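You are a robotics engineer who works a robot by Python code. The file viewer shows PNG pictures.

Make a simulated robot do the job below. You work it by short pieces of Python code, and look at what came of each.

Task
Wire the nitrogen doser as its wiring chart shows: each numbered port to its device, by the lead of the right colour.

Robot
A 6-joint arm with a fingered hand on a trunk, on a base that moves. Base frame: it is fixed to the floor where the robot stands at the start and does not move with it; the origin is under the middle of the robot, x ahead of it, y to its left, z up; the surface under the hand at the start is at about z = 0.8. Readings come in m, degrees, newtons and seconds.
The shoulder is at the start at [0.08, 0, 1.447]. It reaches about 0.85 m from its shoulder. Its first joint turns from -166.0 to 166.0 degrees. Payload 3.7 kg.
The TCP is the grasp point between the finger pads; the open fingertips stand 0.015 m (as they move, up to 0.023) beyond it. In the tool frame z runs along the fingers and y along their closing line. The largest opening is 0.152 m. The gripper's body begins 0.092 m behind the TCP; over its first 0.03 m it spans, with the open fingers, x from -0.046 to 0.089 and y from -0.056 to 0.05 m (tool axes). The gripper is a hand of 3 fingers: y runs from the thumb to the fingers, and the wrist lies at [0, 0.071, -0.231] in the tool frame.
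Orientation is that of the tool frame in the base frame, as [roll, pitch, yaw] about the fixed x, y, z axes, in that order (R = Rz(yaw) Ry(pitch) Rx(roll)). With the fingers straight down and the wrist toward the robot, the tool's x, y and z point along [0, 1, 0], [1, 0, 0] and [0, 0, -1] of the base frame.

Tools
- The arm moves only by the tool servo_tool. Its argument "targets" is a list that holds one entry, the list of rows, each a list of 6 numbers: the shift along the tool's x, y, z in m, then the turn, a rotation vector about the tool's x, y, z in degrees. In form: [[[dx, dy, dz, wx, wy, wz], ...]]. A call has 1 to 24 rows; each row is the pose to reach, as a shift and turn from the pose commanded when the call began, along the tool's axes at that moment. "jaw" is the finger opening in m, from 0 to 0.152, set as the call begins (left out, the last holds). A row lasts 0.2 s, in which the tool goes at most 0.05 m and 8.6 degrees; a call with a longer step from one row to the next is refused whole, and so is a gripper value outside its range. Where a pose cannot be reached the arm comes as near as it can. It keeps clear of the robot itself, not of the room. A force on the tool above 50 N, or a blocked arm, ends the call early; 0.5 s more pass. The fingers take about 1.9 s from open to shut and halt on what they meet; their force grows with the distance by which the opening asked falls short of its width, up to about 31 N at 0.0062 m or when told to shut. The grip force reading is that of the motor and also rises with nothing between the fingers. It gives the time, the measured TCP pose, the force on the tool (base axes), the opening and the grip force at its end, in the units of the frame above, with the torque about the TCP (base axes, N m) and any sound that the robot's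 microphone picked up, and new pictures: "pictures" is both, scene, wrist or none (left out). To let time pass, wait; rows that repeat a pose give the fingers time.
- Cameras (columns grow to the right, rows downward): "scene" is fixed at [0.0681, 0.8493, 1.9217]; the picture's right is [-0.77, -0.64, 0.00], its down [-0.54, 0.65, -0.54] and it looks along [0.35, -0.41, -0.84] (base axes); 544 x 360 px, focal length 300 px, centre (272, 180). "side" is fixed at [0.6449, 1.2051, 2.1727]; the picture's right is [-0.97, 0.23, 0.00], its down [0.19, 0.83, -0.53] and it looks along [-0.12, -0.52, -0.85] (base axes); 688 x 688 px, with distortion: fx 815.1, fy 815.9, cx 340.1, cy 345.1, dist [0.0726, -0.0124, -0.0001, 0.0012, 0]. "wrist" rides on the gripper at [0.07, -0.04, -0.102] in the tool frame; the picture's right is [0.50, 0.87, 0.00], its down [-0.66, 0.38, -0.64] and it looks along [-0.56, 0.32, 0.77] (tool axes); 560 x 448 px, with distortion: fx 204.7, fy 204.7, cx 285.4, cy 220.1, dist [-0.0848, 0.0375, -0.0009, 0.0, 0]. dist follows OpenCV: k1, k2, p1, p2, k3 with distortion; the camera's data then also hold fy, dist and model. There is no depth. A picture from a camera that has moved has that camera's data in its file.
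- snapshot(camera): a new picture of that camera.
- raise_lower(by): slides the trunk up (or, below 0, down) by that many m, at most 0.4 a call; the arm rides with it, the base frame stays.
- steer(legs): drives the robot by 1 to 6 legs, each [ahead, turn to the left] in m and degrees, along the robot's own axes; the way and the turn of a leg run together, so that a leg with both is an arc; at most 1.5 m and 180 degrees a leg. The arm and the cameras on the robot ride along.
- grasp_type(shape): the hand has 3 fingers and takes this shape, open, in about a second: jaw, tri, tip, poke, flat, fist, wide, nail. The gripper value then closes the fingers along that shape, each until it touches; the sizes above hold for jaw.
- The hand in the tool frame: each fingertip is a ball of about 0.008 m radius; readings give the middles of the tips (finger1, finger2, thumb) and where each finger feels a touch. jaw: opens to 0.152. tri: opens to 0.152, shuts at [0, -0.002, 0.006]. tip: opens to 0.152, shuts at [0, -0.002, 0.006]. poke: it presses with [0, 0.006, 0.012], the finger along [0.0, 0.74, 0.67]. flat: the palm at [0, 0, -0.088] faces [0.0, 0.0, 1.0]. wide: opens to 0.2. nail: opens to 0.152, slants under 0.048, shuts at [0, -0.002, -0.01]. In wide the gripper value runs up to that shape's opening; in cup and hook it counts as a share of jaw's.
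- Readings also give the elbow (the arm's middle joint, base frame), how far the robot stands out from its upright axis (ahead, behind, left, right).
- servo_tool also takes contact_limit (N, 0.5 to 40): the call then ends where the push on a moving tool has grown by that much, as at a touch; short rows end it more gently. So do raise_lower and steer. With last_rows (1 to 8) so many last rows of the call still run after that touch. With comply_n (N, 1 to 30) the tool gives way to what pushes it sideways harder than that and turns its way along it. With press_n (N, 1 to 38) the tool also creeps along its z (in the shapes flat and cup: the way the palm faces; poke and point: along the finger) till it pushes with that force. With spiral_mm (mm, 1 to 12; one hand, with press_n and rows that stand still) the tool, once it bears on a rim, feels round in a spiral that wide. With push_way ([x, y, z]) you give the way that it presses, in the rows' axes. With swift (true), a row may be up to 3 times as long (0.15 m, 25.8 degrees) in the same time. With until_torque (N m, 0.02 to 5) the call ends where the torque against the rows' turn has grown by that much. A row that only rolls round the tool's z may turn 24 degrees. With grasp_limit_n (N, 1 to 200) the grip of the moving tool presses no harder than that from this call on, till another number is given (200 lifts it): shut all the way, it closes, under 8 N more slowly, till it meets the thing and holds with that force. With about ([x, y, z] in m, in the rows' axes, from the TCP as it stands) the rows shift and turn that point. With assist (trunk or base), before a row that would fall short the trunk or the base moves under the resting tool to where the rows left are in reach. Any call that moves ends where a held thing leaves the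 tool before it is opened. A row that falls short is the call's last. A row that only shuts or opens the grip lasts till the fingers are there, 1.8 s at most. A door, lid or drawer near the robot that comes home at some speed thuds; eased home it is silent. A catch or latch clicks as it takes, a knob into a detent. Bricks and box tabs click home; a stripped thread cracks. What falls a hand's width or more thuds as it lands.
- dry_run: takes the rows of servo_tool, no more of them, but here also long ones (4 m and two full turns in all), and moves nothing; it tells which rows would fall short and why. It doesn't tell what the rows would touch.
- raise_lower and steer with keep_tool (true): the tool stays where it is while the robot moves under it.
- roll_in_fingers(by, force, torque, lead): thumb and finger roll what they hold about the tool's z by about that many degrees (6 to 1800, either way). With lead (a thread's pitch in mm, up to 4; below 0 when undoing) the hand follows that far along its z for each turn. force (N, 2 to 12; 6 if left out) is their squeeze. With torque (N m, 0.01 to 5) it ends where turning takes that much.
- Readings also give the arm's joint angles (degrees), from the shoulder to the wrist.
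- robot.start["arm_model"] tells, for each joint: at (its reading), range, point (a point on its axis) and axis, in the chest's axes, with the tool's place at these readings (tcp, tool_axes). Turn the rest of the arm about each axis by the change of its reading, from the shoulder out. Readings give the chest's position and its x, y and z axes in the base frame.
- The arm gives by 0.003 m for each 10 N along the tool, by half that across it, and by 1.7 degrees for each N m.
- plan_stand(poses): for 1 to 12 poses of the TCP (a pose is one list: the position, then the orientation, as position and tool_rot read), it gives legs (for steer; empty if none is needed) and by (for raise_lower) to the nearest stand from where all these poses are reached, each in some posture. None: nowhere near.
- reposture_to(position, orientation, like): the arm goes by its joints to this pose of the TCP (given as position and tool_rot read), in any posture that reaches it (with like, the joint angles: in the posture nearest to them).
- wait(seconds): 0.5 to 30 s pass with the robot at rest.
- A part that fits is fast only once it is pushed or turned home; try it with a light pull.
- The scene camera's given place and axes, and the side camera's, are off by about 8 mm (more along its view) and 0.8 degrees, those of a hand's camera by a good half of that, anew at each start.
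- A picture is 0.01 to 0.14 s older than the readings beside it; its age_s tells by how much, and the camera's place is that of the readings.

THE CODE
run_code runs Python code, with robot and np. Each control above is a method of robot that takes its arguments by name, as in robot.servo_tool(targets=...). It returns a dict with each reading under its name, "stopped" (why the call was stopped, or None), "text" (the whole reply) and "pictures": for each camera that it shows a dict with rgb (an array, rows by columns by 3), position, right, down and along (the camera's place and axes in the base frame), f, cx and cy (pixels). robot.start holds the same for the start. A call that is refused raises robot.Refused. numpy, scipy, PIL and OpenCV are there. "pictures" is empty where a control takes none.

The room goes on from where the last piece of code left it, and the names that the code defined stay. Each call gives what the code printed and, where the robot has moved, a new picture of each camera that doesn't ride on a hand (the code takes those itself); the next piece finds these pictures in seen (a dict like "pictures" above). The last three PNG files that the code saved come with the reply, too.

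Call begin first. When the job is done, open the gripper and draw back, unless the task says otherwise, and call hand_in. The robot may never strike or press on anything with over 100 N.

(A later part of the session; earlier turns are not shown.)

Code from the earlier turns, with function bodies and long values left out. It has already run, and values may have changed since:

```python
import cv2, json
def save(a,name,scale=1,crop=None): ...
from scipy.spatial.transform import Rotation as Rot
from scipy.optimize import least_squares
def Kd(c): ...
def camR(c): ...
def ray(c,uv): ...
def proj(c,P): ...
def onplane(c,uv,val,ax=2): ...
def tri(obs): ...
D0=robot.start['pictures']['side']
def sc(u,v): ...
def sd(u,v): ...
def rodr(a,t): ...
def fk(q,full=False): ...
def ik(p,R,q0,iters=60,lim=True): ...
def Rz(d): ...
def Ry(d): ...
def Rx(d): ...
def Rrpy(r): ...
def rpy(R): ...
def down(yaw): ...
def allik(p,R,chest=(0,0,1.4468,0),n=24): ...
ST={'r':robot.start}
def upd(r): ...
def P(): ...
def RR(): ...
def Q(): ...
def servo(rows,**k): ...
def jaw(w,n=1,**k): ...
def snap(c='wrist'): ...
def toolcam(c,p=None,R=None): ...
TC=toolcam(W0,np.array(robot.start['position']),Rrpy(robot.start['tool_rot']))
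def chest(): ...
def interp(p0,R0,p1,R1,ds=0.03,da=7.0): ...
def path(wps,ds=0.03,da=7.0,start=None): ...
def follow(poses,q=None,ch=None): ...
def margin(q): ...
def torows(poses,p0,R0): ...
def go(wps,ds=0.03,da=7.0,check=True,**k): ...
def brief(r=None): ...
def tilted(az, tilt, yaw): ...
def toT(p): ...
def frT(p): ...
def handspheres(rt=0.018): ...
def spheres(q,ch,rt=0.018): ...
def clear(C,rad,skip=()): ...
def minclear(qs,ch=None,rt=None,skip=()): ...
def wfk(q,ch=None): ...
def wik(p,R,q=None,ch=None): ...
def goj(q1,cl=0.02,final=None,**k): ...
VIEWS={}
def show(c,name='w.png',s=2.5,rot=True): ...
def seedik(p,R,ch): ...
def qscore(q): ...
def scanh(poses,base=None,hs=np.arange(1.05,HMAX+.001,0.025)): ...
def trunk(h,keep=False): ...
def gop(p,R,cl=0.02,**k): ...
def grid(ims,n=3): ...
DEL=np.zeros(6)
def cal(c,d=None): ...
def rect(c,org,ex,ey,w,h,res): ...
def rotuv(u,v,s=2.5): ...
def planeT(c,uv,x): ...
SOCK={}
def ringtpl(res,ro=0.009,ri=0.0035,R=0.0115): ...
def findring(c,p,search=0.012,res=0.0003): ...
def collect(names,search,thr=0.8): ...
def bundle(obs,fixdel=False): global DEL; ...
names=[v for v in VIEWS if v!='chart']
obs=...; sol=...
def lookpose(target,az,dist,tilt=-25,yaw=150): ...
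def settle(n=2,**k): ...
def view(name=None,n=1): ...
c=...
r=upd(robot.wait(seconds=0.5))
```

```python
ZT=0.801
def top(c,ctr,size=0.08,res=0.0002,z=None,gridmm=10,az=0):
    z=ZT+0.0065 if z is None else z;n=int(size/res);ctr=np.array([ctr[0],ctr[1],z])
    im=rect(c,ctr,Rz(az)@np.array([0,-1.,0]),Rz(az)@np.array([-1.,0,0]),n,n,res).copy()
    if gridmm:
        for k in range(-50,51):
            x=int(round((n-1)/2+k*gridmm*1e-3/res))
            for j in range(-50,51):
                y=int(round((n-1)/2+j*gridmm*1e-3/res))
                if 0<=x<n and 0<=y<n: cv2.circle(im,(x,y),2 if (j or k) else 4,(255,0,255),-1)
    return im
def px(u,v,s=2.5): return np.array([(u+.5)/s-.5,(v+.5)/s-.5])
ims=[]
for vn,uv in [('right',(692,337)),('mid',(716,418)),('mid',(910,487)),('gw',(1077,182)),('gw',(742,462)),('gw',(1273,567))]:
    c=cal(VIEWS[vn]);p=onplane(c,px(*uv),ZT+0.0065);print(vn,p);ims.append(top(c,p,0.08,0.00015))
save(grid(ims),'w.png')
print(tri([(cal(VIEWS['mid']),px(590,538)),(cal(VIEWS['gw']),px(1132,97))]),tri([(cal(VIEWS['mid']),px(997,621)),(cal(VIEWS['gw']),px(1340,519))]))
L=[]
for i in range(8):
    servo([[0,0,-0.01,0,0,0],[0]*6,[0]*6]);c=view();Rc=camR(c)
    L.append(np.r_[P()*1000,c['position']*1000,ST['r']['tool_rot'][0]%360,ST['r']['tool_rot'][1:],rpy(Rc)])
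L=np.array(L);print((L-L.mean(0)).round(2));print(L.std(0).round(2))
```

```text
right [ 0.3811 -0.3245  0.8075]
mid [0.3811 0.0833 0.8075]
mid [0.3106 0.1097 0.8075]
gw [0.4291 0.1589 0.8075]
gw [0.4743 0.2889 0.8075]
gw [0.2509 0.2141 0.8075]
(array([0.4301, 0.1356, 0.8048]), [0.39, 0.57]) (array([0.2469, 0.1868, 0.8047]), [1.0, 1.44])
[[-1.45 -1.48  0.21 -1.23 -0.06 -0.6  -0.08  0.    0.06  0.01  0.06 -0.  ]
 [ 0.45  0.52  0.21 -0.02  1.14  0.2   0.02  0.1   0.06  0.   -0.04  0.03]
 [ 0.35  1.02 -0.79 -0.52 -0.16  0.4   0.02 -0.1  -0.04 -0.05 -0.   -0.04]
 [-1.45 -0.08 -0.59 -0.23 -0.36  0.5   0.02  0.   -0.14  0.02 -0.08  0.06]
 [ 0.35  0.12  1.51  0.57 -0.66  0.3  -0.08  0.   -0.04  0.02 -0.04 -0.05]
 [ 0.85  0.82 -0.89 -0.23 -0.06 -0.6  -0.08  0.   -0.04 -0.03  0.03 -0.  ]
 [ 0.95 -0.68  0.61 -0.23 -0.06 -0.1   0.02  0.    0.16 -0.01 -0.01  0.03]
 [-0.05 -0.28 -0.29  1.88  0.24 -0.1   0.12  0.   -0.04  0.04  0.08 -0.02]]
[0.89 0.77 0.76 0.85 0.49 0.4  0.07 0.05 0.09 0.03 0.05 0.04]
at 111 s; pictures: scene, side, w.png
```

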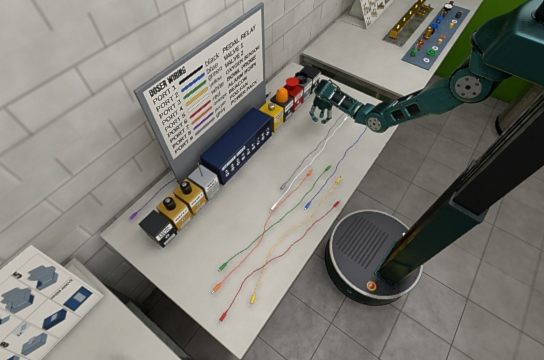

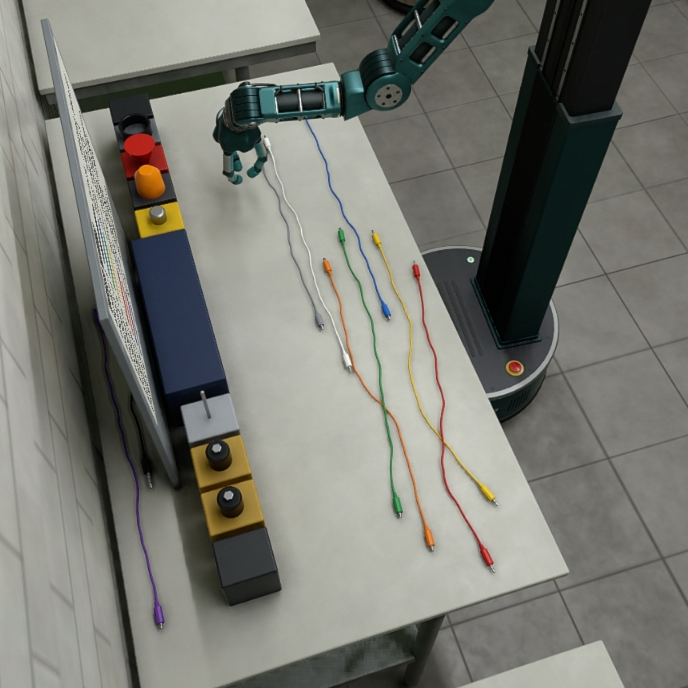

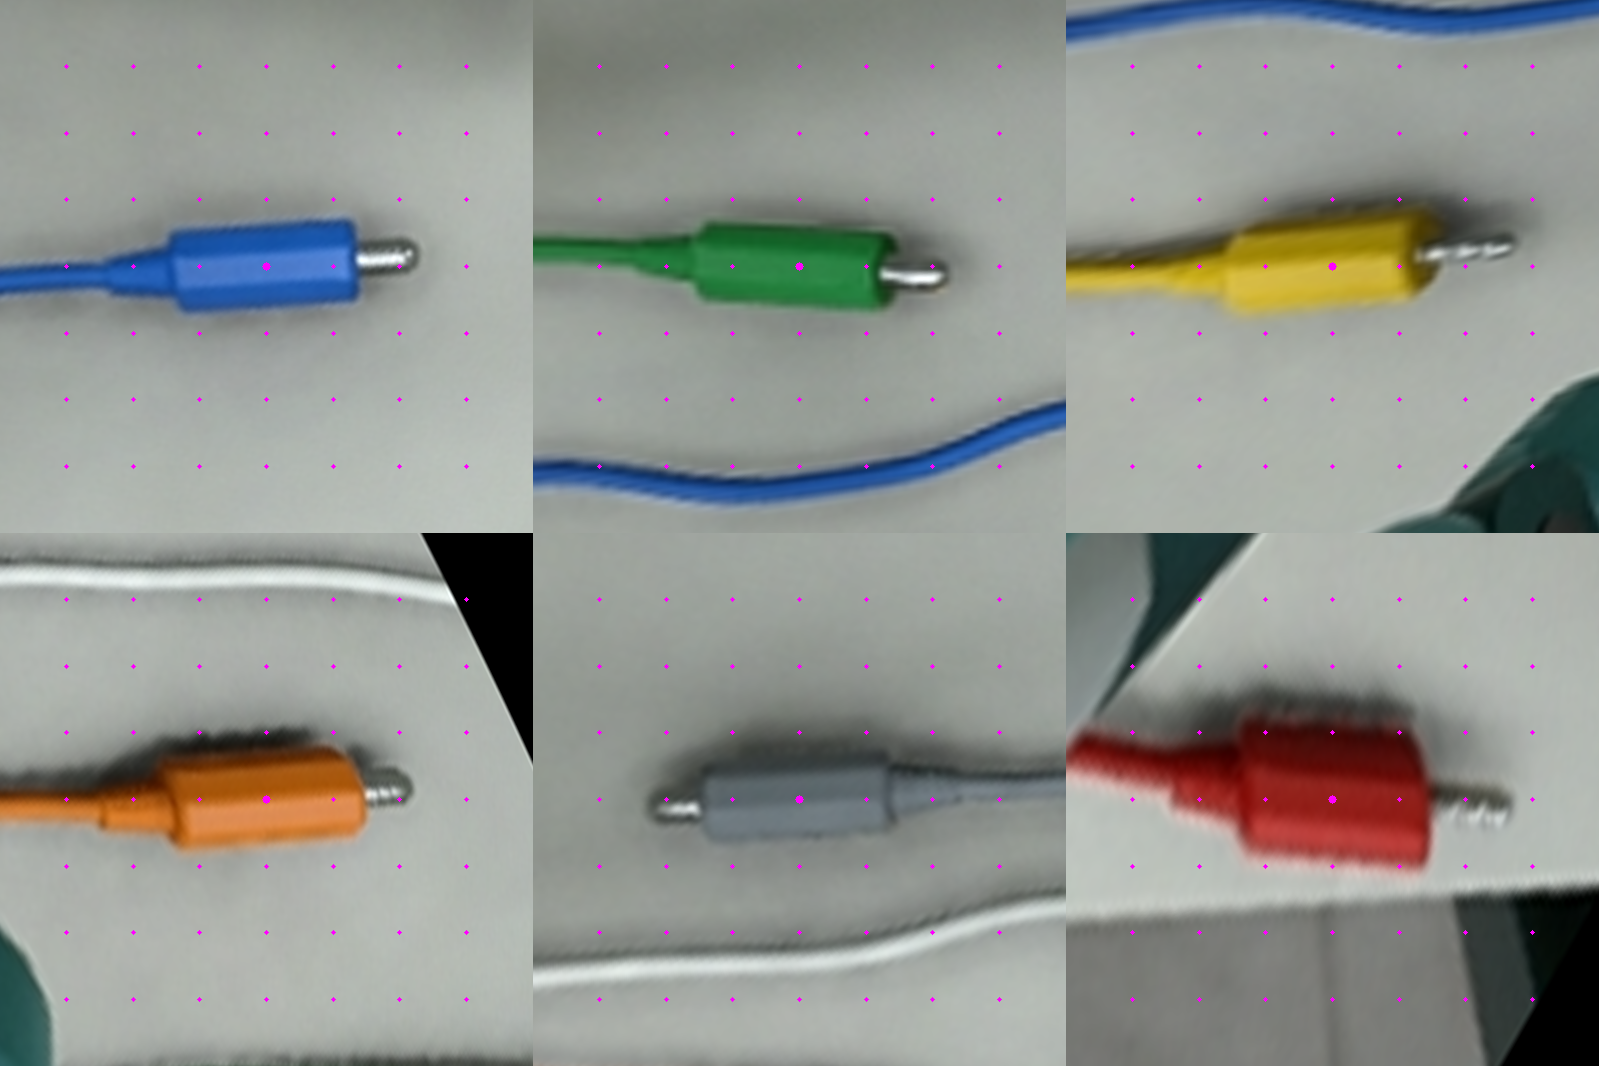

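```python
ZT=0.8005;ZP=ZT+0.006
kn=[('right',(692,337),(604,216)),('mid',(716,418),(683,472)),('mid',(910,487),(753,477)),('gw',(1077,182),(654,533)),('gw',(742,462),(639,638)),('gw',(1273,567),(832,541)),('right',(530,599),(493,229)),('right',(770,639),(534,286)),('gw',(990,626),(773,622)),('gw',(685,690),(696,721))]
W=np.array([onplane(cal(VIEWS[v]),px(*a),ZP) for v,a,b in kn]);U=np.array([sd(*b) for v,a,b in kn])
print(W)
f=lambda d:np.r_[(proj(cal(D0,d),W)-U).ravel(),d[:3]/0.01*.7,d[3:]/0.014*.7]
DS=least_squares(f,np.zeros(6),loss='soft_l1').x;print(DS,f(DS)[:-6].round(1))
def sidecam(c=None): return cal(D0 if c is None else c,DS)
PL={'greyR':((493,229),(489,214)),'greyL':((639,638),(644,658)),'whiteR':((534,286),(530,270)),'whiteL':((696,721),(703,744)),'blueR':((604,216),(600,202)),'blueL':((773,622),(780,640)),'greenR':((683,472),(680,456)),'greenL':((795,1010),(800,1034)),'orangeR':((654,533),(649,516)),'orangeL':((858,1077),(865,1102)),'yellowR':((753,477),(745,460)),'yellowL':((976,988),(995,1009)),'redR':((832,541),(828,522)),'redL':((974,1113),(987,1143)),'purpleL':((318,1228),(323,1256)),'blackL':((294,932),(303,975))}
for k,(a,b) in PL.items():
    A=onplane(sidecam(),sd(*a),ZP);B=onplane(sidecam(),sd(*b),ZP);PL[k]=(A,np.degrees(np.arctan2(*(B-A)[1::-1])));print(k,A,toT(A),round(PL[k][1]))
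A=np.array([SOCK[k] for k in SOCK if k!='power']);print(np.degrees(np.arctan(np.polyfit(A[:,1],A[:,0],1)[0])))
for nm,p,az in [('greyR',*PL['greyR']),('greyL',*PL['greyL']),('power',SOCK['power']-[0.02,0,0],4),('9',SOCK['9']-[0.02,0,0],4)]:
  for yaw in (270,30):
    print(nm,yaw,[(a,b,c.tolist()) for a,b,c in scanh([(p+[0,0,0.008],tilted(az,50,yaw))])[:3]])
```

```text
[[ 0.3814 -0.3244  0.8065]
 [ 0.3811  0.0838  0.8065]
 [ 0.3102  0.1103  0.8065]
 [ 0.4287  0.1584  0.8065]
 [ 0.4742  0.2892  0.8065]
 [ 0.2495  0.2139  0.8065]
 [ 0.5152 -0.3326  0.8065]
 [ 0.4842 -0.2263  0.8065]
 [ 0.3386  0.2981  0.8065]
 [ 0.4413  0.3965  0.8065]]
[-0.0031  0.0001  0.0032  0.0093  0.0026  0.0053] [-0.1 -0.1 -0.4 -0.7 -0.6  0.1  0.3 -0.6  0.3  0.9  0.3  0.1  0.1 -0.   0.6  0.3 -0.8 -0.3  0.1  0.3]
greyR [ 0.5155 -0.3325  0.8065] [ 0.4891 -0.3702  0.8065] -90
greyL [0.4743 0.2869 0.8065] [0.4945 0.2505 0.8065] 89
whiteR [ 0.4854 -0.2276  0.8065] [ 0.4669 -0.2634  0.8065] -91
whiteL [0.4414 0.3958 0.8065] [0.4698 0.3616 0.8065] 91
blueR [ 0.3812 -0.324   0.8065] [ 0.3558 -0.3517  0.8065] -91
blueL [0.3373 0.2993 0.8065] [0.3588 0.2731 0.8065] 93
greenR [0.3806 0.0859 0.8065] [0.386  0.0571 0.8065] -95
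greenL [0.427  0.7048 0.8065] [0.4786 0.6708 0.8065] 86
orangeR [0.4297 0.1597 0.8065] [0.4405 0.1271 0.8065] -90
orangeL [0.3907 0.7751 0.8065] [0.4477 0.7436 0.8065] 89
yellowR [0.3087 0.1103 0.8065] [0.3161 0.0868 0.8065] -84
yellowL [0.2659 0.7215 0.8065] [0.3192 0.6995 0.8065] 114
redR [0.25   0.2136 0.8065] [0.2654 0.1943 0.8065] -97
redL [0.3044 0.8271 0.8065] [0.3656 0.8019 0.8065] 95
purpleL [0.8544 0.793  0.8065] [0.9115 0.7267 0.8065] 94
blackL [0.847  0.5281 0.8065] [0.8842 0.4631 0.8065] 95
-4.0539549625062135
greyR 270 [(np.float64(39.7), np.float64(1.225), [14.0, 27.0, 65.0, -90.0, -75.0, -92.0]), (np.float64(39.6), np.float64(1.2), [14.0, 26.0, 71.0, -88.0, -75.0, -98.0]), (np.float64(39.3), np.float64(1.175), [14.0, 27.0, 76.0, -87.0, -76.0, -103.0])]
greyR 30 [(np.float64(52.7), np.float64(1.275), [26.0, 20.0, 82.0, -6.0, -61.0, 109.0]), (np.float64(49.2), np.float64(1.25), [26.0, 21.0, 87.0, -6.0, -66.0, 109.0]), (np.float64(47.4), np.float64(1.3), [26.0, 20.0, 77.0, -7.0, -55.0, 110.0])]
greyL 270 [(np.float64(35.4), np.float64(1.25), [-9.0, 17.0, 75.0, 90.0, -80.0, 92.0]), (np.float64(35.4), np.float64(1.275), [-9.0, 18.0, 69.0, 91.0, -80.0, 86.0]), (np.float64(35.3), np.float64(1.225), [-9.0, 17.0, 81.0, 89.0, -80.0, 98.0])]
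greyL 30 [(np.float64(13.4), np.float64(1.35), [-16.0, 36.0, 38.0, 33.0, -102.0, -29.0]), (np.float64(6.5), np.float64(1.325), [-16.0, 33.0, 49.0, 34.0, -109.0, -25.0]), (np.float64(1.0), np.float64(1.3), [-16.0, 32.0, 57.0, 35.0, -114.0, -21.0])]
power 270 [(np.float64(41.1), np.float64(1.05), [38.0, 49.0, 70.0, 61.0, -49.0, 130.0]), (np.float64(39.3), np.float64(1.075), [38.0, 47.0, 68.0, 65.0, -47.0, 125.0]), (np.float64(37.7), np.float64(1.1), [38.0, 46.0, 65.0, 68.0, -46.0, 120.0])]
power 30 []
9 270 [(np.float64(17.2), np.float64(1.2), [-17.0, 18.0, 94.0, -31.0, -25.0, -151.0]), (np.float64(15.7), np.float64(1.175), [-17.0, 19.0, 98.0, -27.0, -30.0, -156.0]), (np.float64(15.5), np.float64(1.2), [-17.0, 18.0, 94.0, 148.0, 25.0, 29.0])]
9 30 [(np.float64(44.3), np.float64(1.325), [-7.0, 28.0, 69.0, 34.0, -71.0, 44.0]), (np.float64(40.4), np.float64(1.35), [-7.0, 28.0, 62.0, 36.0, -66.0, 40.0]), (np.float64(39.8), np.float64(1.3), [-7.0, 28.0, 74.0, 33.0, -75.0, 47.0])]
at 111 s; pictures: none, as the robot has not moved
```

```python
AZ=4.05
s40,c40=np.sin(np.radians(40)),np.cos(np.radians(40))
TCN={k:v for k,v in TC.items() if k!='rgb'}
TCN['position']=np.array([0.0701,-0.0405,-0.1023]);TCN['right']=np.array([0.5,0.8660254,0]);TCN['along']=np.array([-0.8660254*s40,0.5*s40,c40]);TCN['down']=np.cross(TCN['along'],TCN['right'])
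def TCAL(): return cal(TCN)
def cam2tool(c):
    R=camR(c)@camR(TCN).T;return c['position']-R@TCN['position'],R
def wcam(c,p,R):
    t=TCAL();o=dict(t);o['rgb']=c['rgb'];o['position']=p+R@t['position']
    for k in('right','down','along'):o[k]=R@t[k]
    return o
CMD={}
def cmdreset(): CMD.update(p=P(),R=RR(),v=0.8e-3**2,w=0.1**2)
def fuse(p,R,sp,sr):
    g=CMD['v']/(CMD['v']+sp**2);CMD['p']=CMD['p']+g*(p-CMD['p']);CMD['v']*=1-g
    g=CMD['w']/(CMD['w']+sr**2);CMD['R']=CMD['R']@Rot.from_rotvec(g*Rot.from_matrix(CMD['R'].T@R).as_rotvec()).as_matrix();CMD['w']*=1-g
cmdreset()
def servo(rows,free=True,**k):
    r=upd(robot.servo_tool(targets=[[list(map(float,x)) for x in rows]],**k))
    if r['stopped'] or any(x in k for x in('press_n','comply_n','assist')): cmdreset();return r
    l=np.array(rows[-1],float);d=np.linalg.norm(l[:3]);a=np.linalg.norm(l[3:])
    CMD['p']=CMD['p']+CMD['R']@l[:3];CMD['R']=CMD['R']@Rot.from_rotvec(np.radians(l[3:])).as_matrix()
    if d>0 or a>0:
        CMD['v']+=(1e-4+0.004*d+1e-5*a)**2;CMD['w']+=(0.02+0.3*d+0.001*a)**2
        if np.linalg.norm(P()-CMD['p'])>0.006: print('far from aim',P()-CMD['p']);cmdreset()
        elif free: fuse(P(),RR(),0.9e-3,0.1)
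    if free and 'wrist' in r['pictures']: fuse(*cam2tool(r['pictures']['wrist']),0.6e-3,0.05)
    return r
def CP(): return CMD['p'].copy()
def CR(): return CMD['R'].copy()
def go(wps,ds=0.03,da=7.0,check=True,hold=1,**k):
    poses=path(wps,ds,da,start=(CP(),CR()))
    if check:
        qs,es=follow(poses)
        jump=np.abs(np.diff(np.vstack([Q(),qs]),axis=0)).max()
        if es.max()>2e-3 or jump>40:
            i=int(np.argmax(es));raise RuntimeError(f'path bad: err {es.max():.4f} at {i}/{len(es)} q={qs[i].round()} jump {jump:.0f}')
    poses+=[poses[-1]]*hold
    while poses:
        part,poses=poses[:24],poses[24:]
        kk=dict(k)
        if poses: kk.pop('pictures',None)
        r=servo(torows(part,CP(),CR()),**kk)
        if r['stopped']: print('STOPPED',r['stopped'][:90]);break
    return r
def view(name=None,n=1,free=True):
    r=servo([[0]*6]*n,free=free,pictures='wrist');c=r['pictures']['wrist'];c['tcp']=CP();c['R']=CR();c['tips']=np.array(r['fingertips'])
    if name:VIEWS[name]=c
    return c
def wc(c): return wcam(c,c['tcp'],c['R'])
def tcam(c): o=TCAL();o['rgb']=c['rgb'];return o
_trunk=trunk
def trunk(h,keep=False):
    r=_trunk(h,keep);cmdreset();return r
def gripose(ctr,az,tilt=50,yaw=270,back=0.008,r=0.0162,lift=0.0):
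    # pair's midpoint goes to 'back' behind the body's middle, balls standing on the table
    R=tilted(az,tilt,yaw);u=np.array([np.cos(np.radians(yaw)),np.sin(np.radians(yaw)),0])
    m=-0.5*r*u+[0,0,0.006];d=Rz(az)@[1,0,0]
    M=np.array([ctr[0],ctr[1],ZT+0.008+lift])-back*d
    return M-R@m,R
p,R=gripose(np.array([0.4742,0.2892]),89,lift=0.06)
print(scanh([(p,R),gripose(np.array([0.4742,0.2892]),89)])[:4], Q())
ch=list(chest());ch[2]=1.27
for s in seedik(p,R,ch):print(s,minclear(s,ch))
```

```text
[(np.float64(34.6), np.float64(1.275), array([ -9.,  17.,  84.,  88., -80., 101.])), (np.float64(34.6), np.float64(1.3), array([ -9.,  17.,  79.,  89., -80.,  95.])), (np.float64(34.4), np.float64(1.25), array([ -9.,  17.,  89.,  87., -81., 106.])), (np.float64(34.1), np.float64(1.225), array([ -9.,  18.,  93.,  86., -81., 111.]))] [   4.4   28.4   63.1  -37.1  -75.4 -110. ]
[ -8.7458  16.6095  85.2528  87.9748 -80.4733 102.04  ] (0.06, 'table')
at 111 s; pictures: none, as the robot has not moved
```

```python
def goj(q1,cl=0.02,final=None,**k):
    q0=Q();n=max(2,int(np.abs(q1-q0).max()/4)+1)
    qs=np.array([q0+(q1-q0)*t for t in np.linspace(0,1,n+1)[1:]])
    mc=minclear(qs)
    if mc[0]<cl: raise RuntimeError(f'clearance {mc}')
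    wps=[wfk(q) for q in qs]
    if final is not None: wps[-1]=final
    return go(wps,check=False,ds=0.04,da=8,**k)
def jclear(q0,q1,ch=None): return minclear(np.array([q0+(q1-q0)*t for t in np.linspace(0,1,25)]),ch)
q1=seedik(p,R,ch)[0];print(jclear(Q(),q1))
goj(q1);brief()
trunk(1.27);brief()
go([(p,R)]);jaw(0.03,3)
c=view('h1');brief();show(c,rot=False)
save(top(wc(c),(0.4742,0.2892),0.1,0.00015,z=ZP),'t.png')
```

```text
(0.0297, 'devs')
p [0.4743, 0.2817, 1.0071] rot [-130.2, -0.2, -0.9] F [-0.2, 0.2, 0.4] w 0.0191 gf 0.1 q [-9.0, 16.0, 85.0, 88.0, -81.0, 102.0] ch [0.0, -0.0, 1.401, 0.0] stop None
p [0.4739, 0.2812, 0.878] rot [-130.2, -0.3, -0.9] F [-0.7, 0.0, 0.4] w 0.0191 gf 0.1 q [-9.0, 17.0, 85.0, 88.0, -81.0, 102.0] ch [0.001, 0.001, 1.271, 0.0] stop None
p [0.4733, 0.2825, 0.8766] rot [-130.0, 0.4, -1.0] F [-0.3, -0.6, -0.5] w 0.0296 gf 0.0 q [-9.0, 17.0, 84.0, 88.0, -81.0, 102.0] ch [0.001, 0.001, 1.271, 0.0] stop None
at 127 s; pictures: scene, side, w.png, t.png
```

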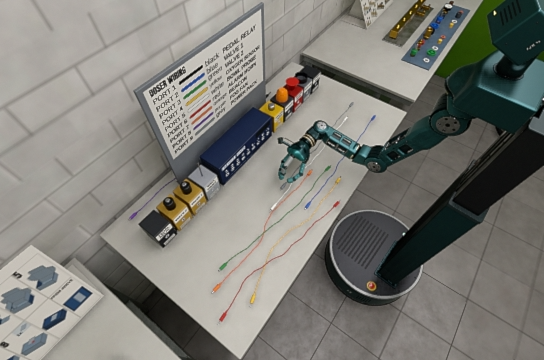

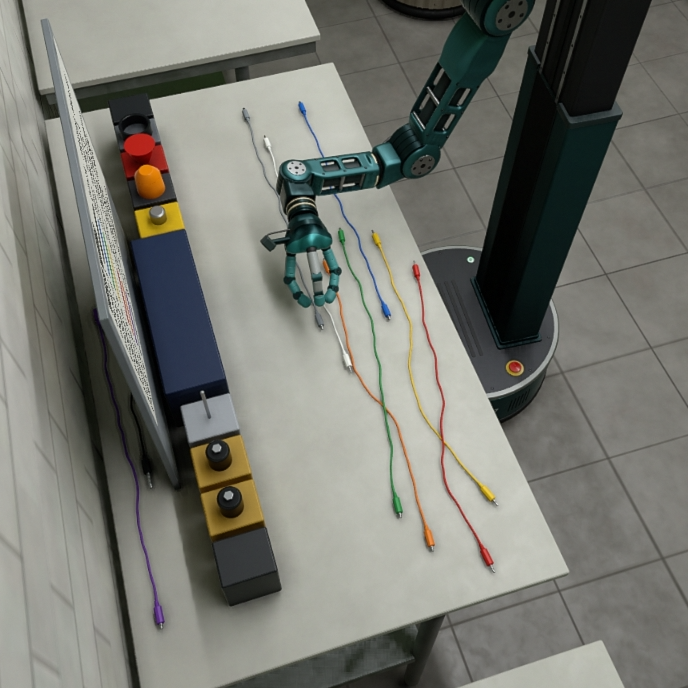

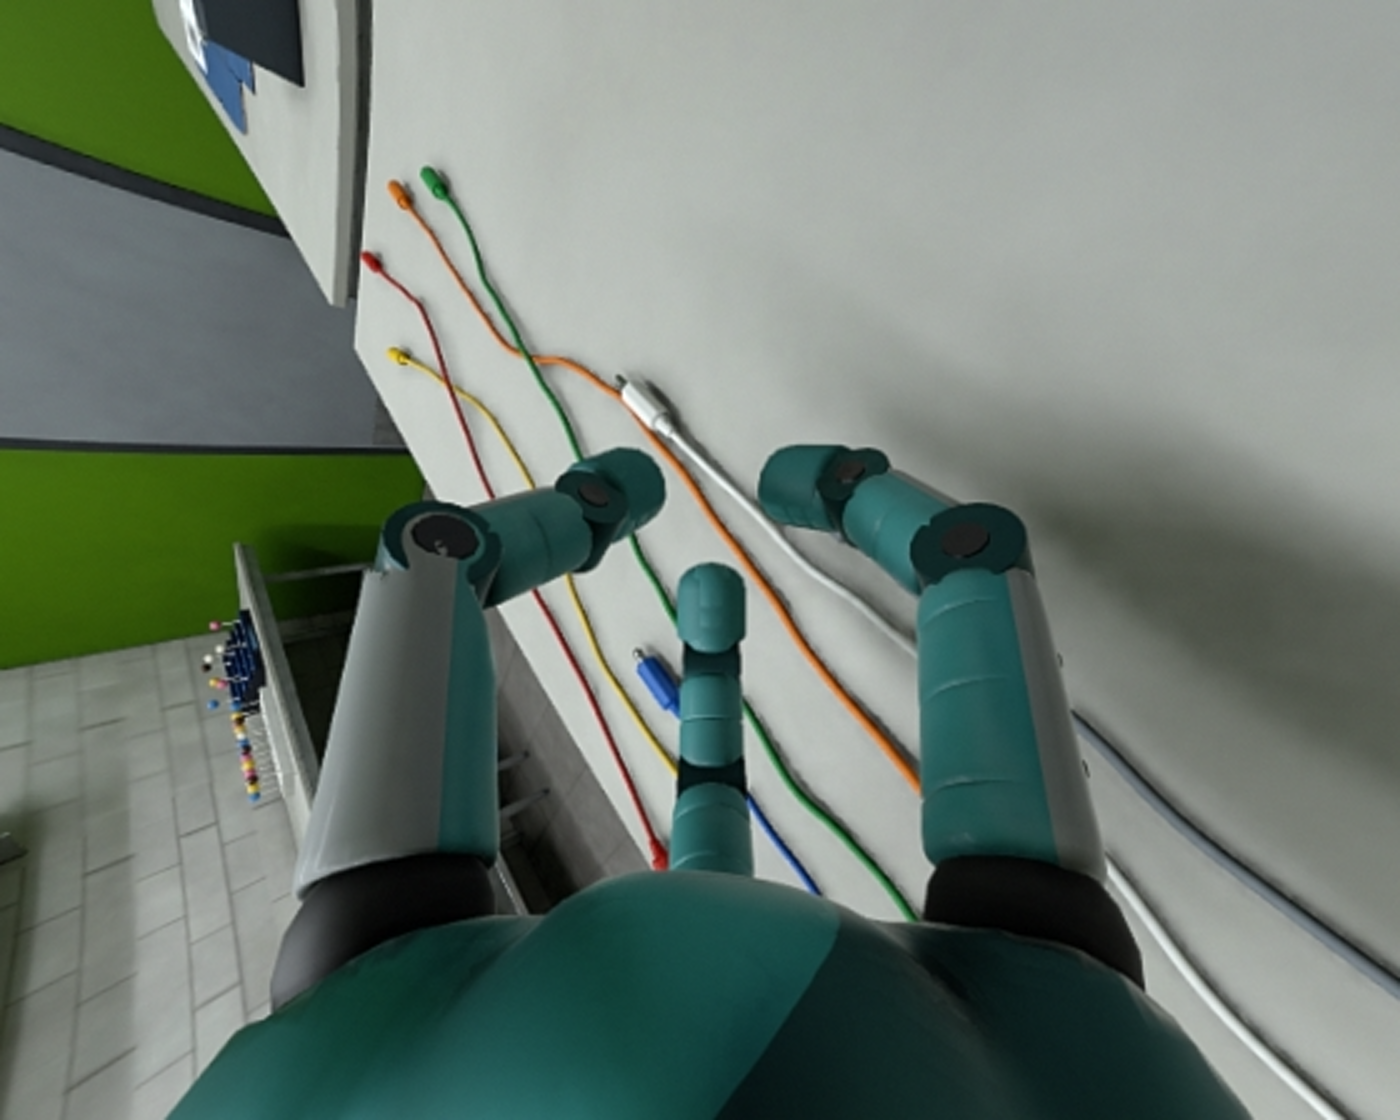

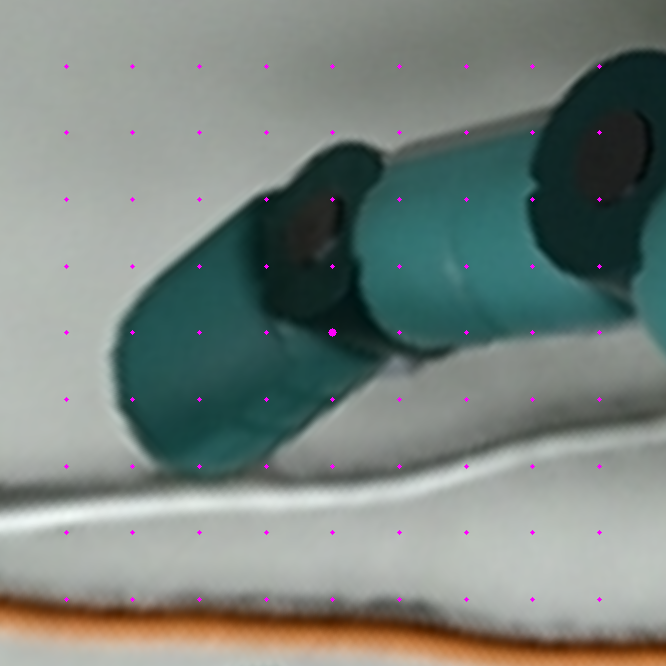

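```python
PIN={'barrel':(0.0095,0.00275),'jack':(0.014,0.00175)}
LB=0.028;RB=0.006
def plugparts(F,d,kind='barrel',up=(0,0,1.)):
    d=np.array(d,float);d/=np.linalg.norm(d);s=np.cross(up,d);s/=np.linalg.norm(s);u=np.cross(d,s)
    def ring(x,r,n=16,ph=0.): a=np.arange(n)*2*np.pi/n+ph;return F+x*d+r*(np.cos(a)[:,None]*s+np.sin(a)[:,None]*u)
    L,rp=PIN[kind];rc=RB/np.cos(np.pi/8)
    body=np.vstack([ring(0,rc,8,np.pi/8),ring(-LB,rc,8,np.pi/8)])
    pin=np.vstack([ring(0,rp),ring(L-rp,rp),ring(L-rp*.3,rp*.7),[F+L*d]])
    tap=np.vstack([ring(-LB,0.0036),ring(-LB-0.01,0.0024)])
    return body,pin,tap
def overlay(c,F,d,kind='barrel',up=(0,0,1.),s=8,half=45,tips=None,ctr=None,gain=1.0,marks=()):
    uv0=proj(c,F-0.005*np.array(d)) if ctr is None else ctr;x0,y0=int(uv0[0])-half,int(uv0[1])-half
    a=cv2.copyMakeBorder(c['rgb'],200,200,200,200,cv2.BORDER_CONSTANT)[y0+200:y0+200+2*half,x0+200:x0+200+2*half]
    a=np.clip(255*(a/255.)**(1/gain),0,255).astype(np.uint8)
    im=cv2.resize(a,None,fx=s,fy=s,interpolation=cv2.INTER_CUBIC)
    T=lambda uv:((uv-[x0,y0]+.5)*s-.5)
    for part in plugparts(F,d,kind,up):
        h=cv2.convexHull((T(proj(c,part))*16).astype(np.int32));cv2.polylines(im,[h],True,(255,0,255),1,cv2.LINE_AA,4)
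    if tips is not None:
        for t in tips:
            q=T(proj(c,t));rad=0.008/np.linalg.norm(t-c['position'])*c['f']*s;cv2.circle(im,tuple(q.astype(int)),int(rad),(255,255,0),1,cv2.LINE_AA)
    for m in marks: cv2.drawMarker(im,tuple(T(proj(c,m)).round().astype(int)),(0,255,0),cv2.MARKER_CROSS,12,1)
    return im
def dirv(az): return Rz(az)@np.array([1.,0,0])
ctr=np.array([0.4742,0.2892,ZP]);az=89
p,R=gripose(ctr,az)
go([(p-R[:,2]*0.045,R)]);c=view('h2')
save(np.hstack([overlay(wc(c),ctr+0.014*dirv(az),dirv(az),tips=c['tips']@c['R'].T+c['tcp']),cv2.resize(top(wc(c),ctr,0.08,0.0002,z=ZP),(720,720))]),'t.png')
```

```text
at 128 s; pictures: scene, side, t.png
```

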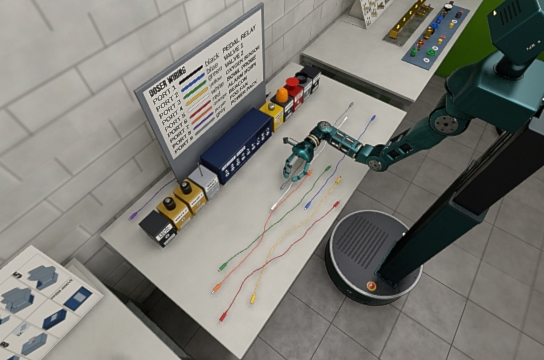

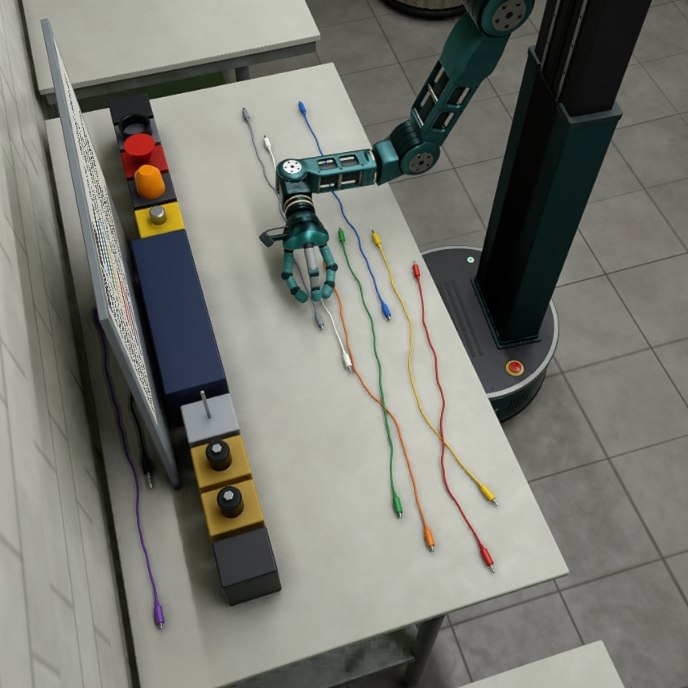

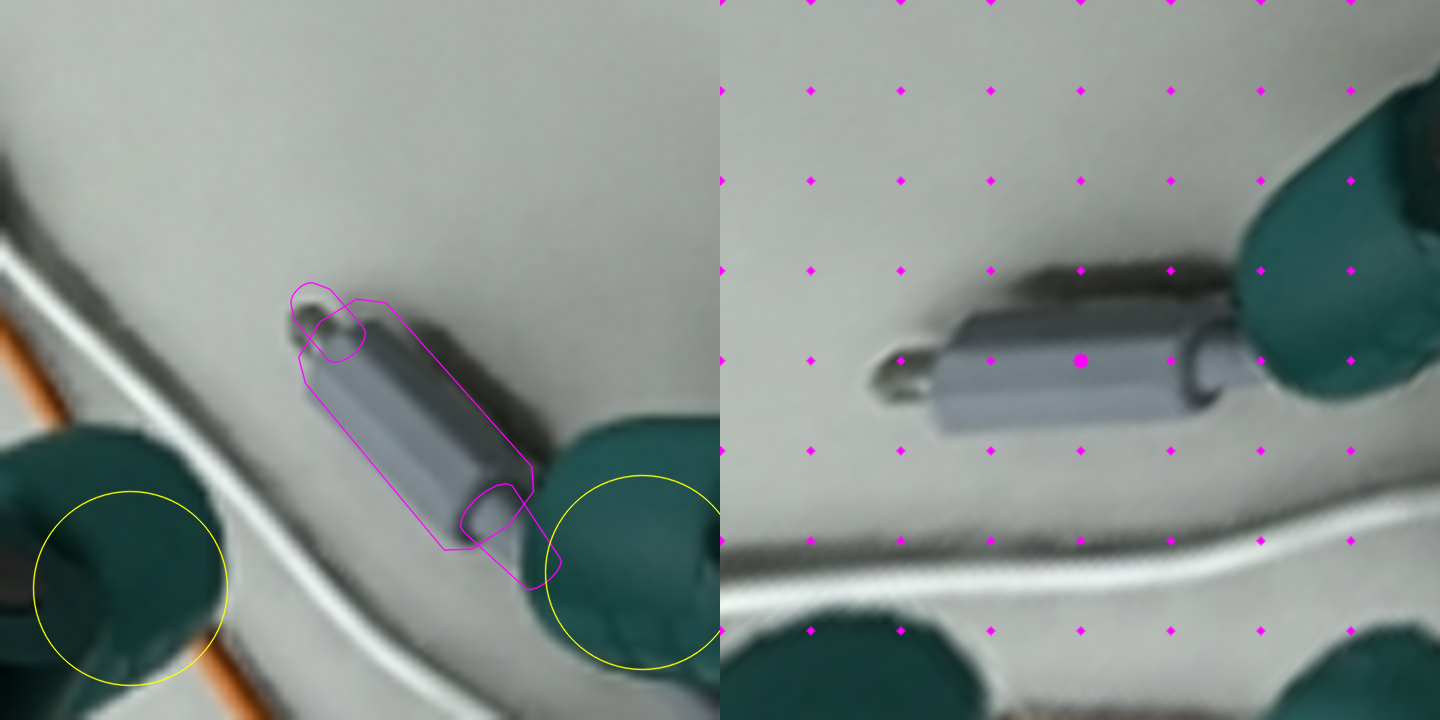

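```python
LB=0.0265
ctr=np.array([0.4734,0.2882,ZP]);az=92
p,R=gripose(ctr,az,back=0.007)
jaw(0.027,2)
go([(p+[0,0,0.02]-dirv(az)*0.005,R),(p+[0,0,0.01],R)],ds=0.01)
r=go([(p+[0,0,-0.003],R)],ds=0.001,contact_limit=2.5,hold=0)
c=view('h3',2,free=False);print(ST['r']['text'])
def tipsw(c): return c['tips']@c['R'].T+c['tcp']
print(tipsw(c),p)
save(overlay(wc(c),ctr+LB/2*dirv(az),dirv(az),tips=tipsw(c),half=80,s=7),'t.png')
```

```text
STOPPED stopped in row 11: the force on the tool changed by as much as was asked; the commanded po
t: 133.9
position: [0.4732, 0.2824, 0.8211]
tool_rot: [-129.8, 0.1, 1.8]
contact_force: [-0.5, -0.1, 1.8]
mean force: [0.03, 0.31, 2.07]
moment: [0.03, 0.02, -0.01]
gripper_width: 0.0258
gripper_force: 0.0
shape: tip
fingertips: [[0.0178, 0.0111, 0.0057], [-0.0182, 0.0109, 0.0057], [0.0002, -0.0222, 0.0061]]
joint angles: [-8.4, 19.1, 0.0, 68.8, 90.4, -83.4, 88.0]
elbow: [0.223, 0.0225, 0.9587]
joints allow a turn about the tool's z of: [60.0, -60.0]
trunk travel left (down, up): [-0.631, 0.209]
robot x, y, heading: [-0.0025, -0.0062, 0.1]
stands out: [0.571, 0.268, 0.311, 0.304]
chest position: [0.0008, 0.001, 1.2707]
chest axes: [[1.0, 0.0, 0.0001], [0.0, 1.0, 0.0001], [-0.0001, -0.0001, 1.0]]
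[[0.4911 0.2802 0.809 ]
 [0.4551 0.2792 0.8092]
 [0.4728 0.3013 0.8344]] [0.4736 0.2818 0.8186]
at 134 s; pictures: scene, side, t.png
```

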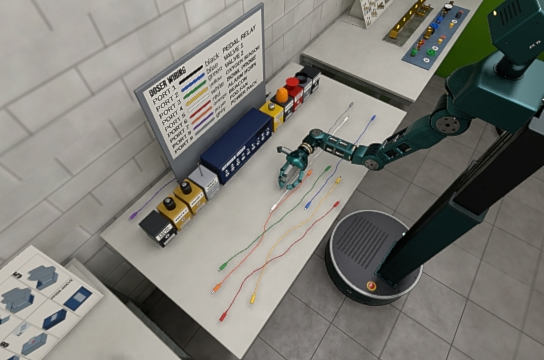

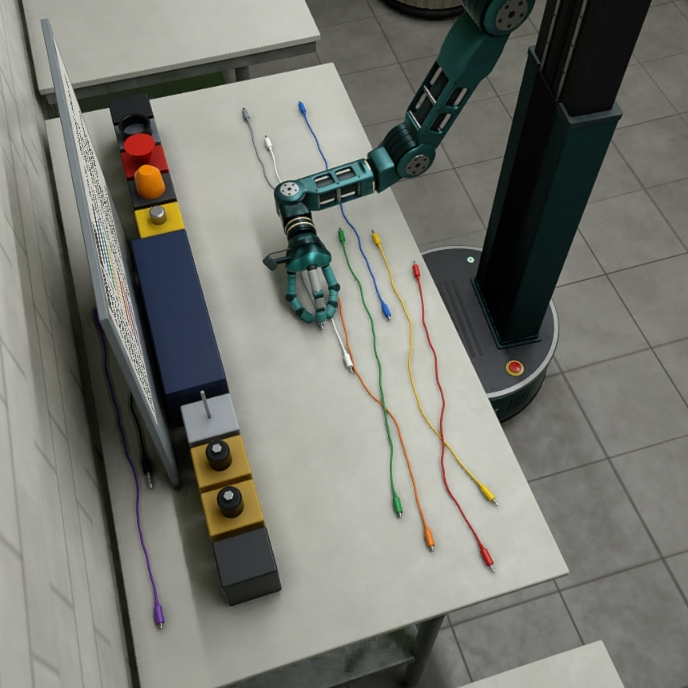

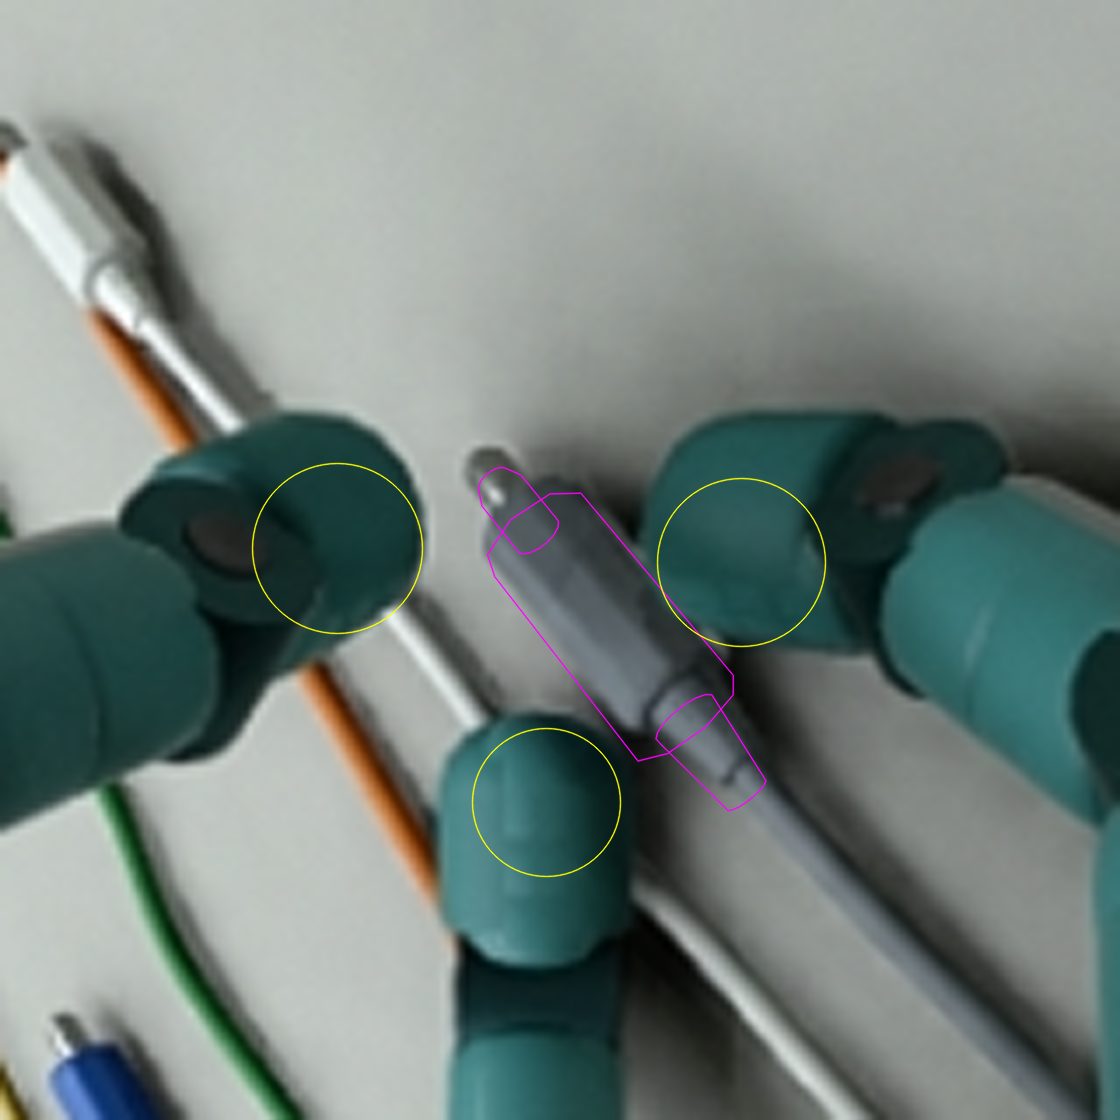

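```python
def fing(r=None):
    r=ST['r'] if r is None else r
    t=np.array(r['fingertips'])*1000
    ex={k:v for k,v in r.items() if 'touch' in k or 'sound' in k or 'feel' in k}
    print('w',r['gripper_width'],'gf',r['gripper_force'],'r',np.hypot(t[:,0],t[:,1]).round(1),'z',t[:,2].round(1),'F',r.get('mean force',r['contact_force']),ex)
ims=[]
def ov(c): return overlay(wc(c),ctr+LB/2*dirv(az),dirv(az),half=60,s=5,ctr=np.array([280,205]))
jaw(0.02,3,free=False);fing()
r=go([(CP()+[0,0,-0.004],CR())],ds=0.0007,contact_limit=2,hold=0,free=False)
c=view(None,2,free=False);fing();ims.append(ov(c))
for w in (0.014,0.008):
    jaw(w,4,free=False,grasp_limit_n=10);c=view(None,2,free=False);fing();ims.append(ov(c))
print(ST['r']['text'])
save(np.hstack(ims),'t.png')
```

```text
w 0.0194 gf 0.0 r [19.8 19.  17.7] z [6.9 6.6 6.2] F [0.45, 0.04, 0.84] {}
STOPPED stopped in row 5: the force on the tool changed by as much as was asked; the commanded pos
w 0.0205 gf 0.0 r [18.2 19.  17.7] z [6.1 6.6 6.2] F [-0.23, 0.06, 1.46] {}
w 0.0142 gf 0.0 r [16.1 15.8 14.4] z [7.1 5.6 5.9] F [-0.05, -0.09, 0.26] {}
w 0.0125 gf 9.9 r [11.6 12.6  6.1] z [4.9 5.4 0.8] F [-0.37, -0.16, -0.01] {'touch': [[0.0054, 0.0069, 0.0064], [-0.0063, 0.0081, 0.0063], None]}
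t: 146.7
position: [0.4739, 0.2812, 0.8213]
tool_rot: [-129.7, 0.1, 1.8]
contact_force: [0.4, -0.2, 0.9]
mean force: [-0.37, -0.16, -0.01]
moment: [-0.02, -0.02, 0.01]
gripper_width: 0.0125
gripper_force: 9.9
shape: tip
fingertips: [[0.0098, 0.0062, 0.0049], [-0.0108, 0.0065, 0.0054], [0.0, -0.0061, 0.0008]]
touch: [[0.0054, 0.0069, 0.0064], [-0.0063, 0.0081, 0.0063], -]
joint angles: [-8.5, 19.2, 0.0, 68.2, 90.5, -83.3, 87.5]
elbow: [0.223, 0.0194, 0.9637]
joints allow a turn about the tool's z of: [60.0, -60.0]
trunk travel left (down, up): [-0.631, 0.209]
robot x, y, heading: [-0.0025, -0.0062, 0.1]
stands out: [0.572, 0.268, 0.304, 0.304]
chest position: [0.0011, 0.0012, 1.2707]
chest axes: [[1.0, 0.0, 0.0], [0.0, 1.0, 0.0], [0.0, 0.0, 1.0]]
at 147 s; pictures: scene, side, t.png
```

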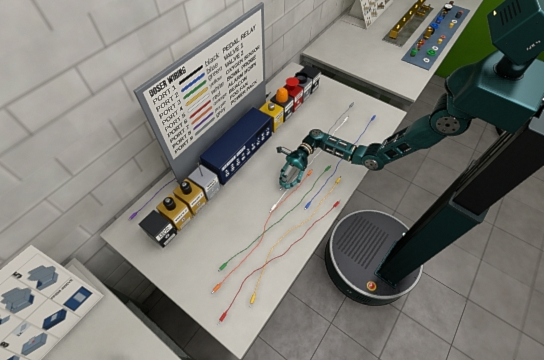

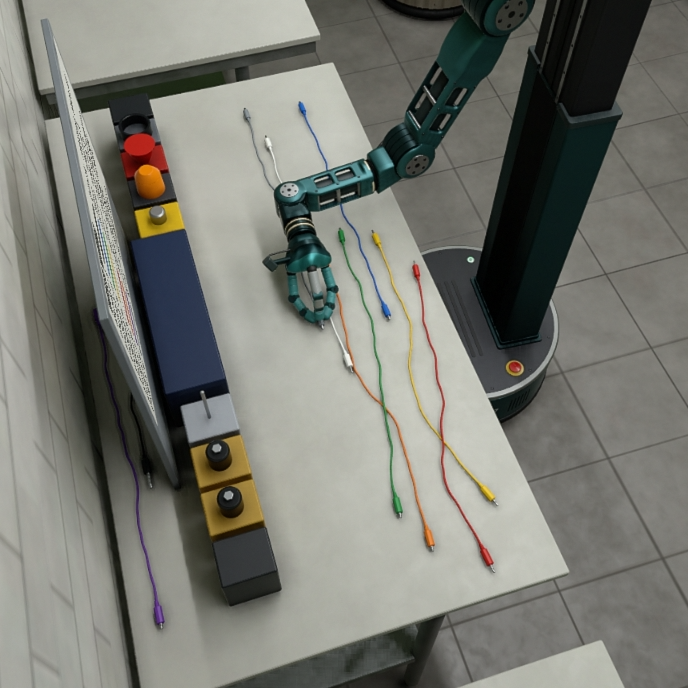

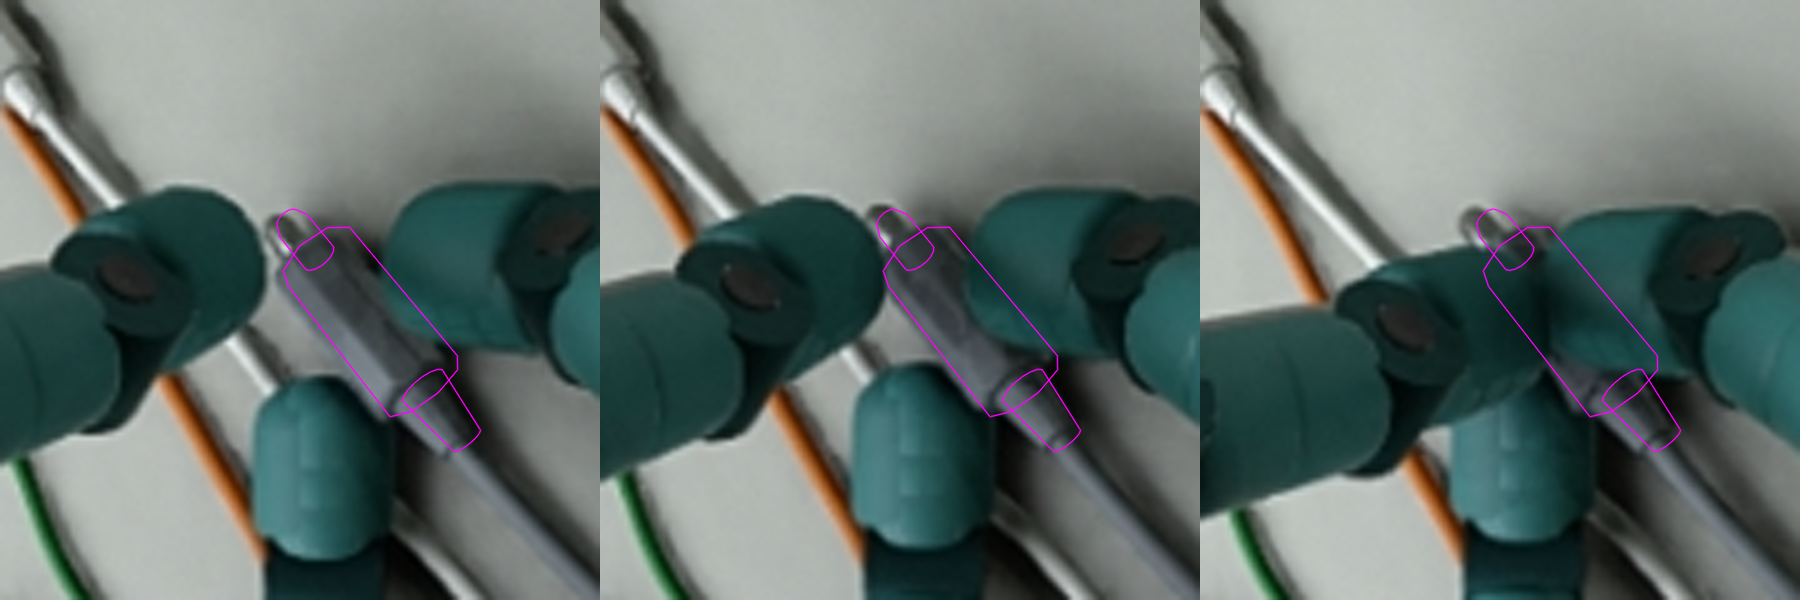

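```python
ims=[]
def crop(c,half=60,s=5,ctr=(280,205),gain=1.3):
    a=c['rgb'][ctr[1]-half:ctr[1]+half,ctr[0]-half:ctr[0]+half];a=np.clip(255*(a/255.)**(1/gain),0,255).astype(np.uint8)
    return cv2.resize(a,None,fx=s,fy=s,interpolation=cv2.INTER_CUBIC)
for dz in (0.008,0.02,0.03):
    go([(CP()+[0,0,dz],CR())],ds=0.004);c=view();fing();ims.append(crop(c))
save(np.hstack(ims),'t.png')
def sidecrop(p=None,half=50,s=8,cam='side'):
    c=snap(cam);cc=sidecam(c) if cam=='side' else c;uv=proj(cc,CP() if p is None else p).astype(int)
    return crop(c,half,s,tuple(uv),1.0)
save(sidecrop(),'d.png')
```

```text
w 0.0125 gf 10.0 r [11.6 12.6  6.1] z [4.9 5.4 0.8] F [0.33, 0.29, -0.13] {'touch': [[0.0059, 0.0071, 0.0053], [-0.0065, 0.0083, 0.0052], None]}
w 0.0125 gf 9.5 r [11.6 12.6  6.1] z [4.9 5.4 0.8] F [0.09, 0.1, 0.15] {'touch': [[0.005, 0.0071, 0.0064], [-0.0059, 0.0082, 0.0064], None]}
w 0.0125 gf 10.6 r [11.6 13.4  6.1] z [4.9 5.6 0.8] F [-0.25, -0.07, 0.17] {'touch': [[0.0046, 0.0074, 0.0062], [-0.0053, 0.0085, 0.007], None]}
at 152 s; pictures: scene, side, t.png, d.png
```

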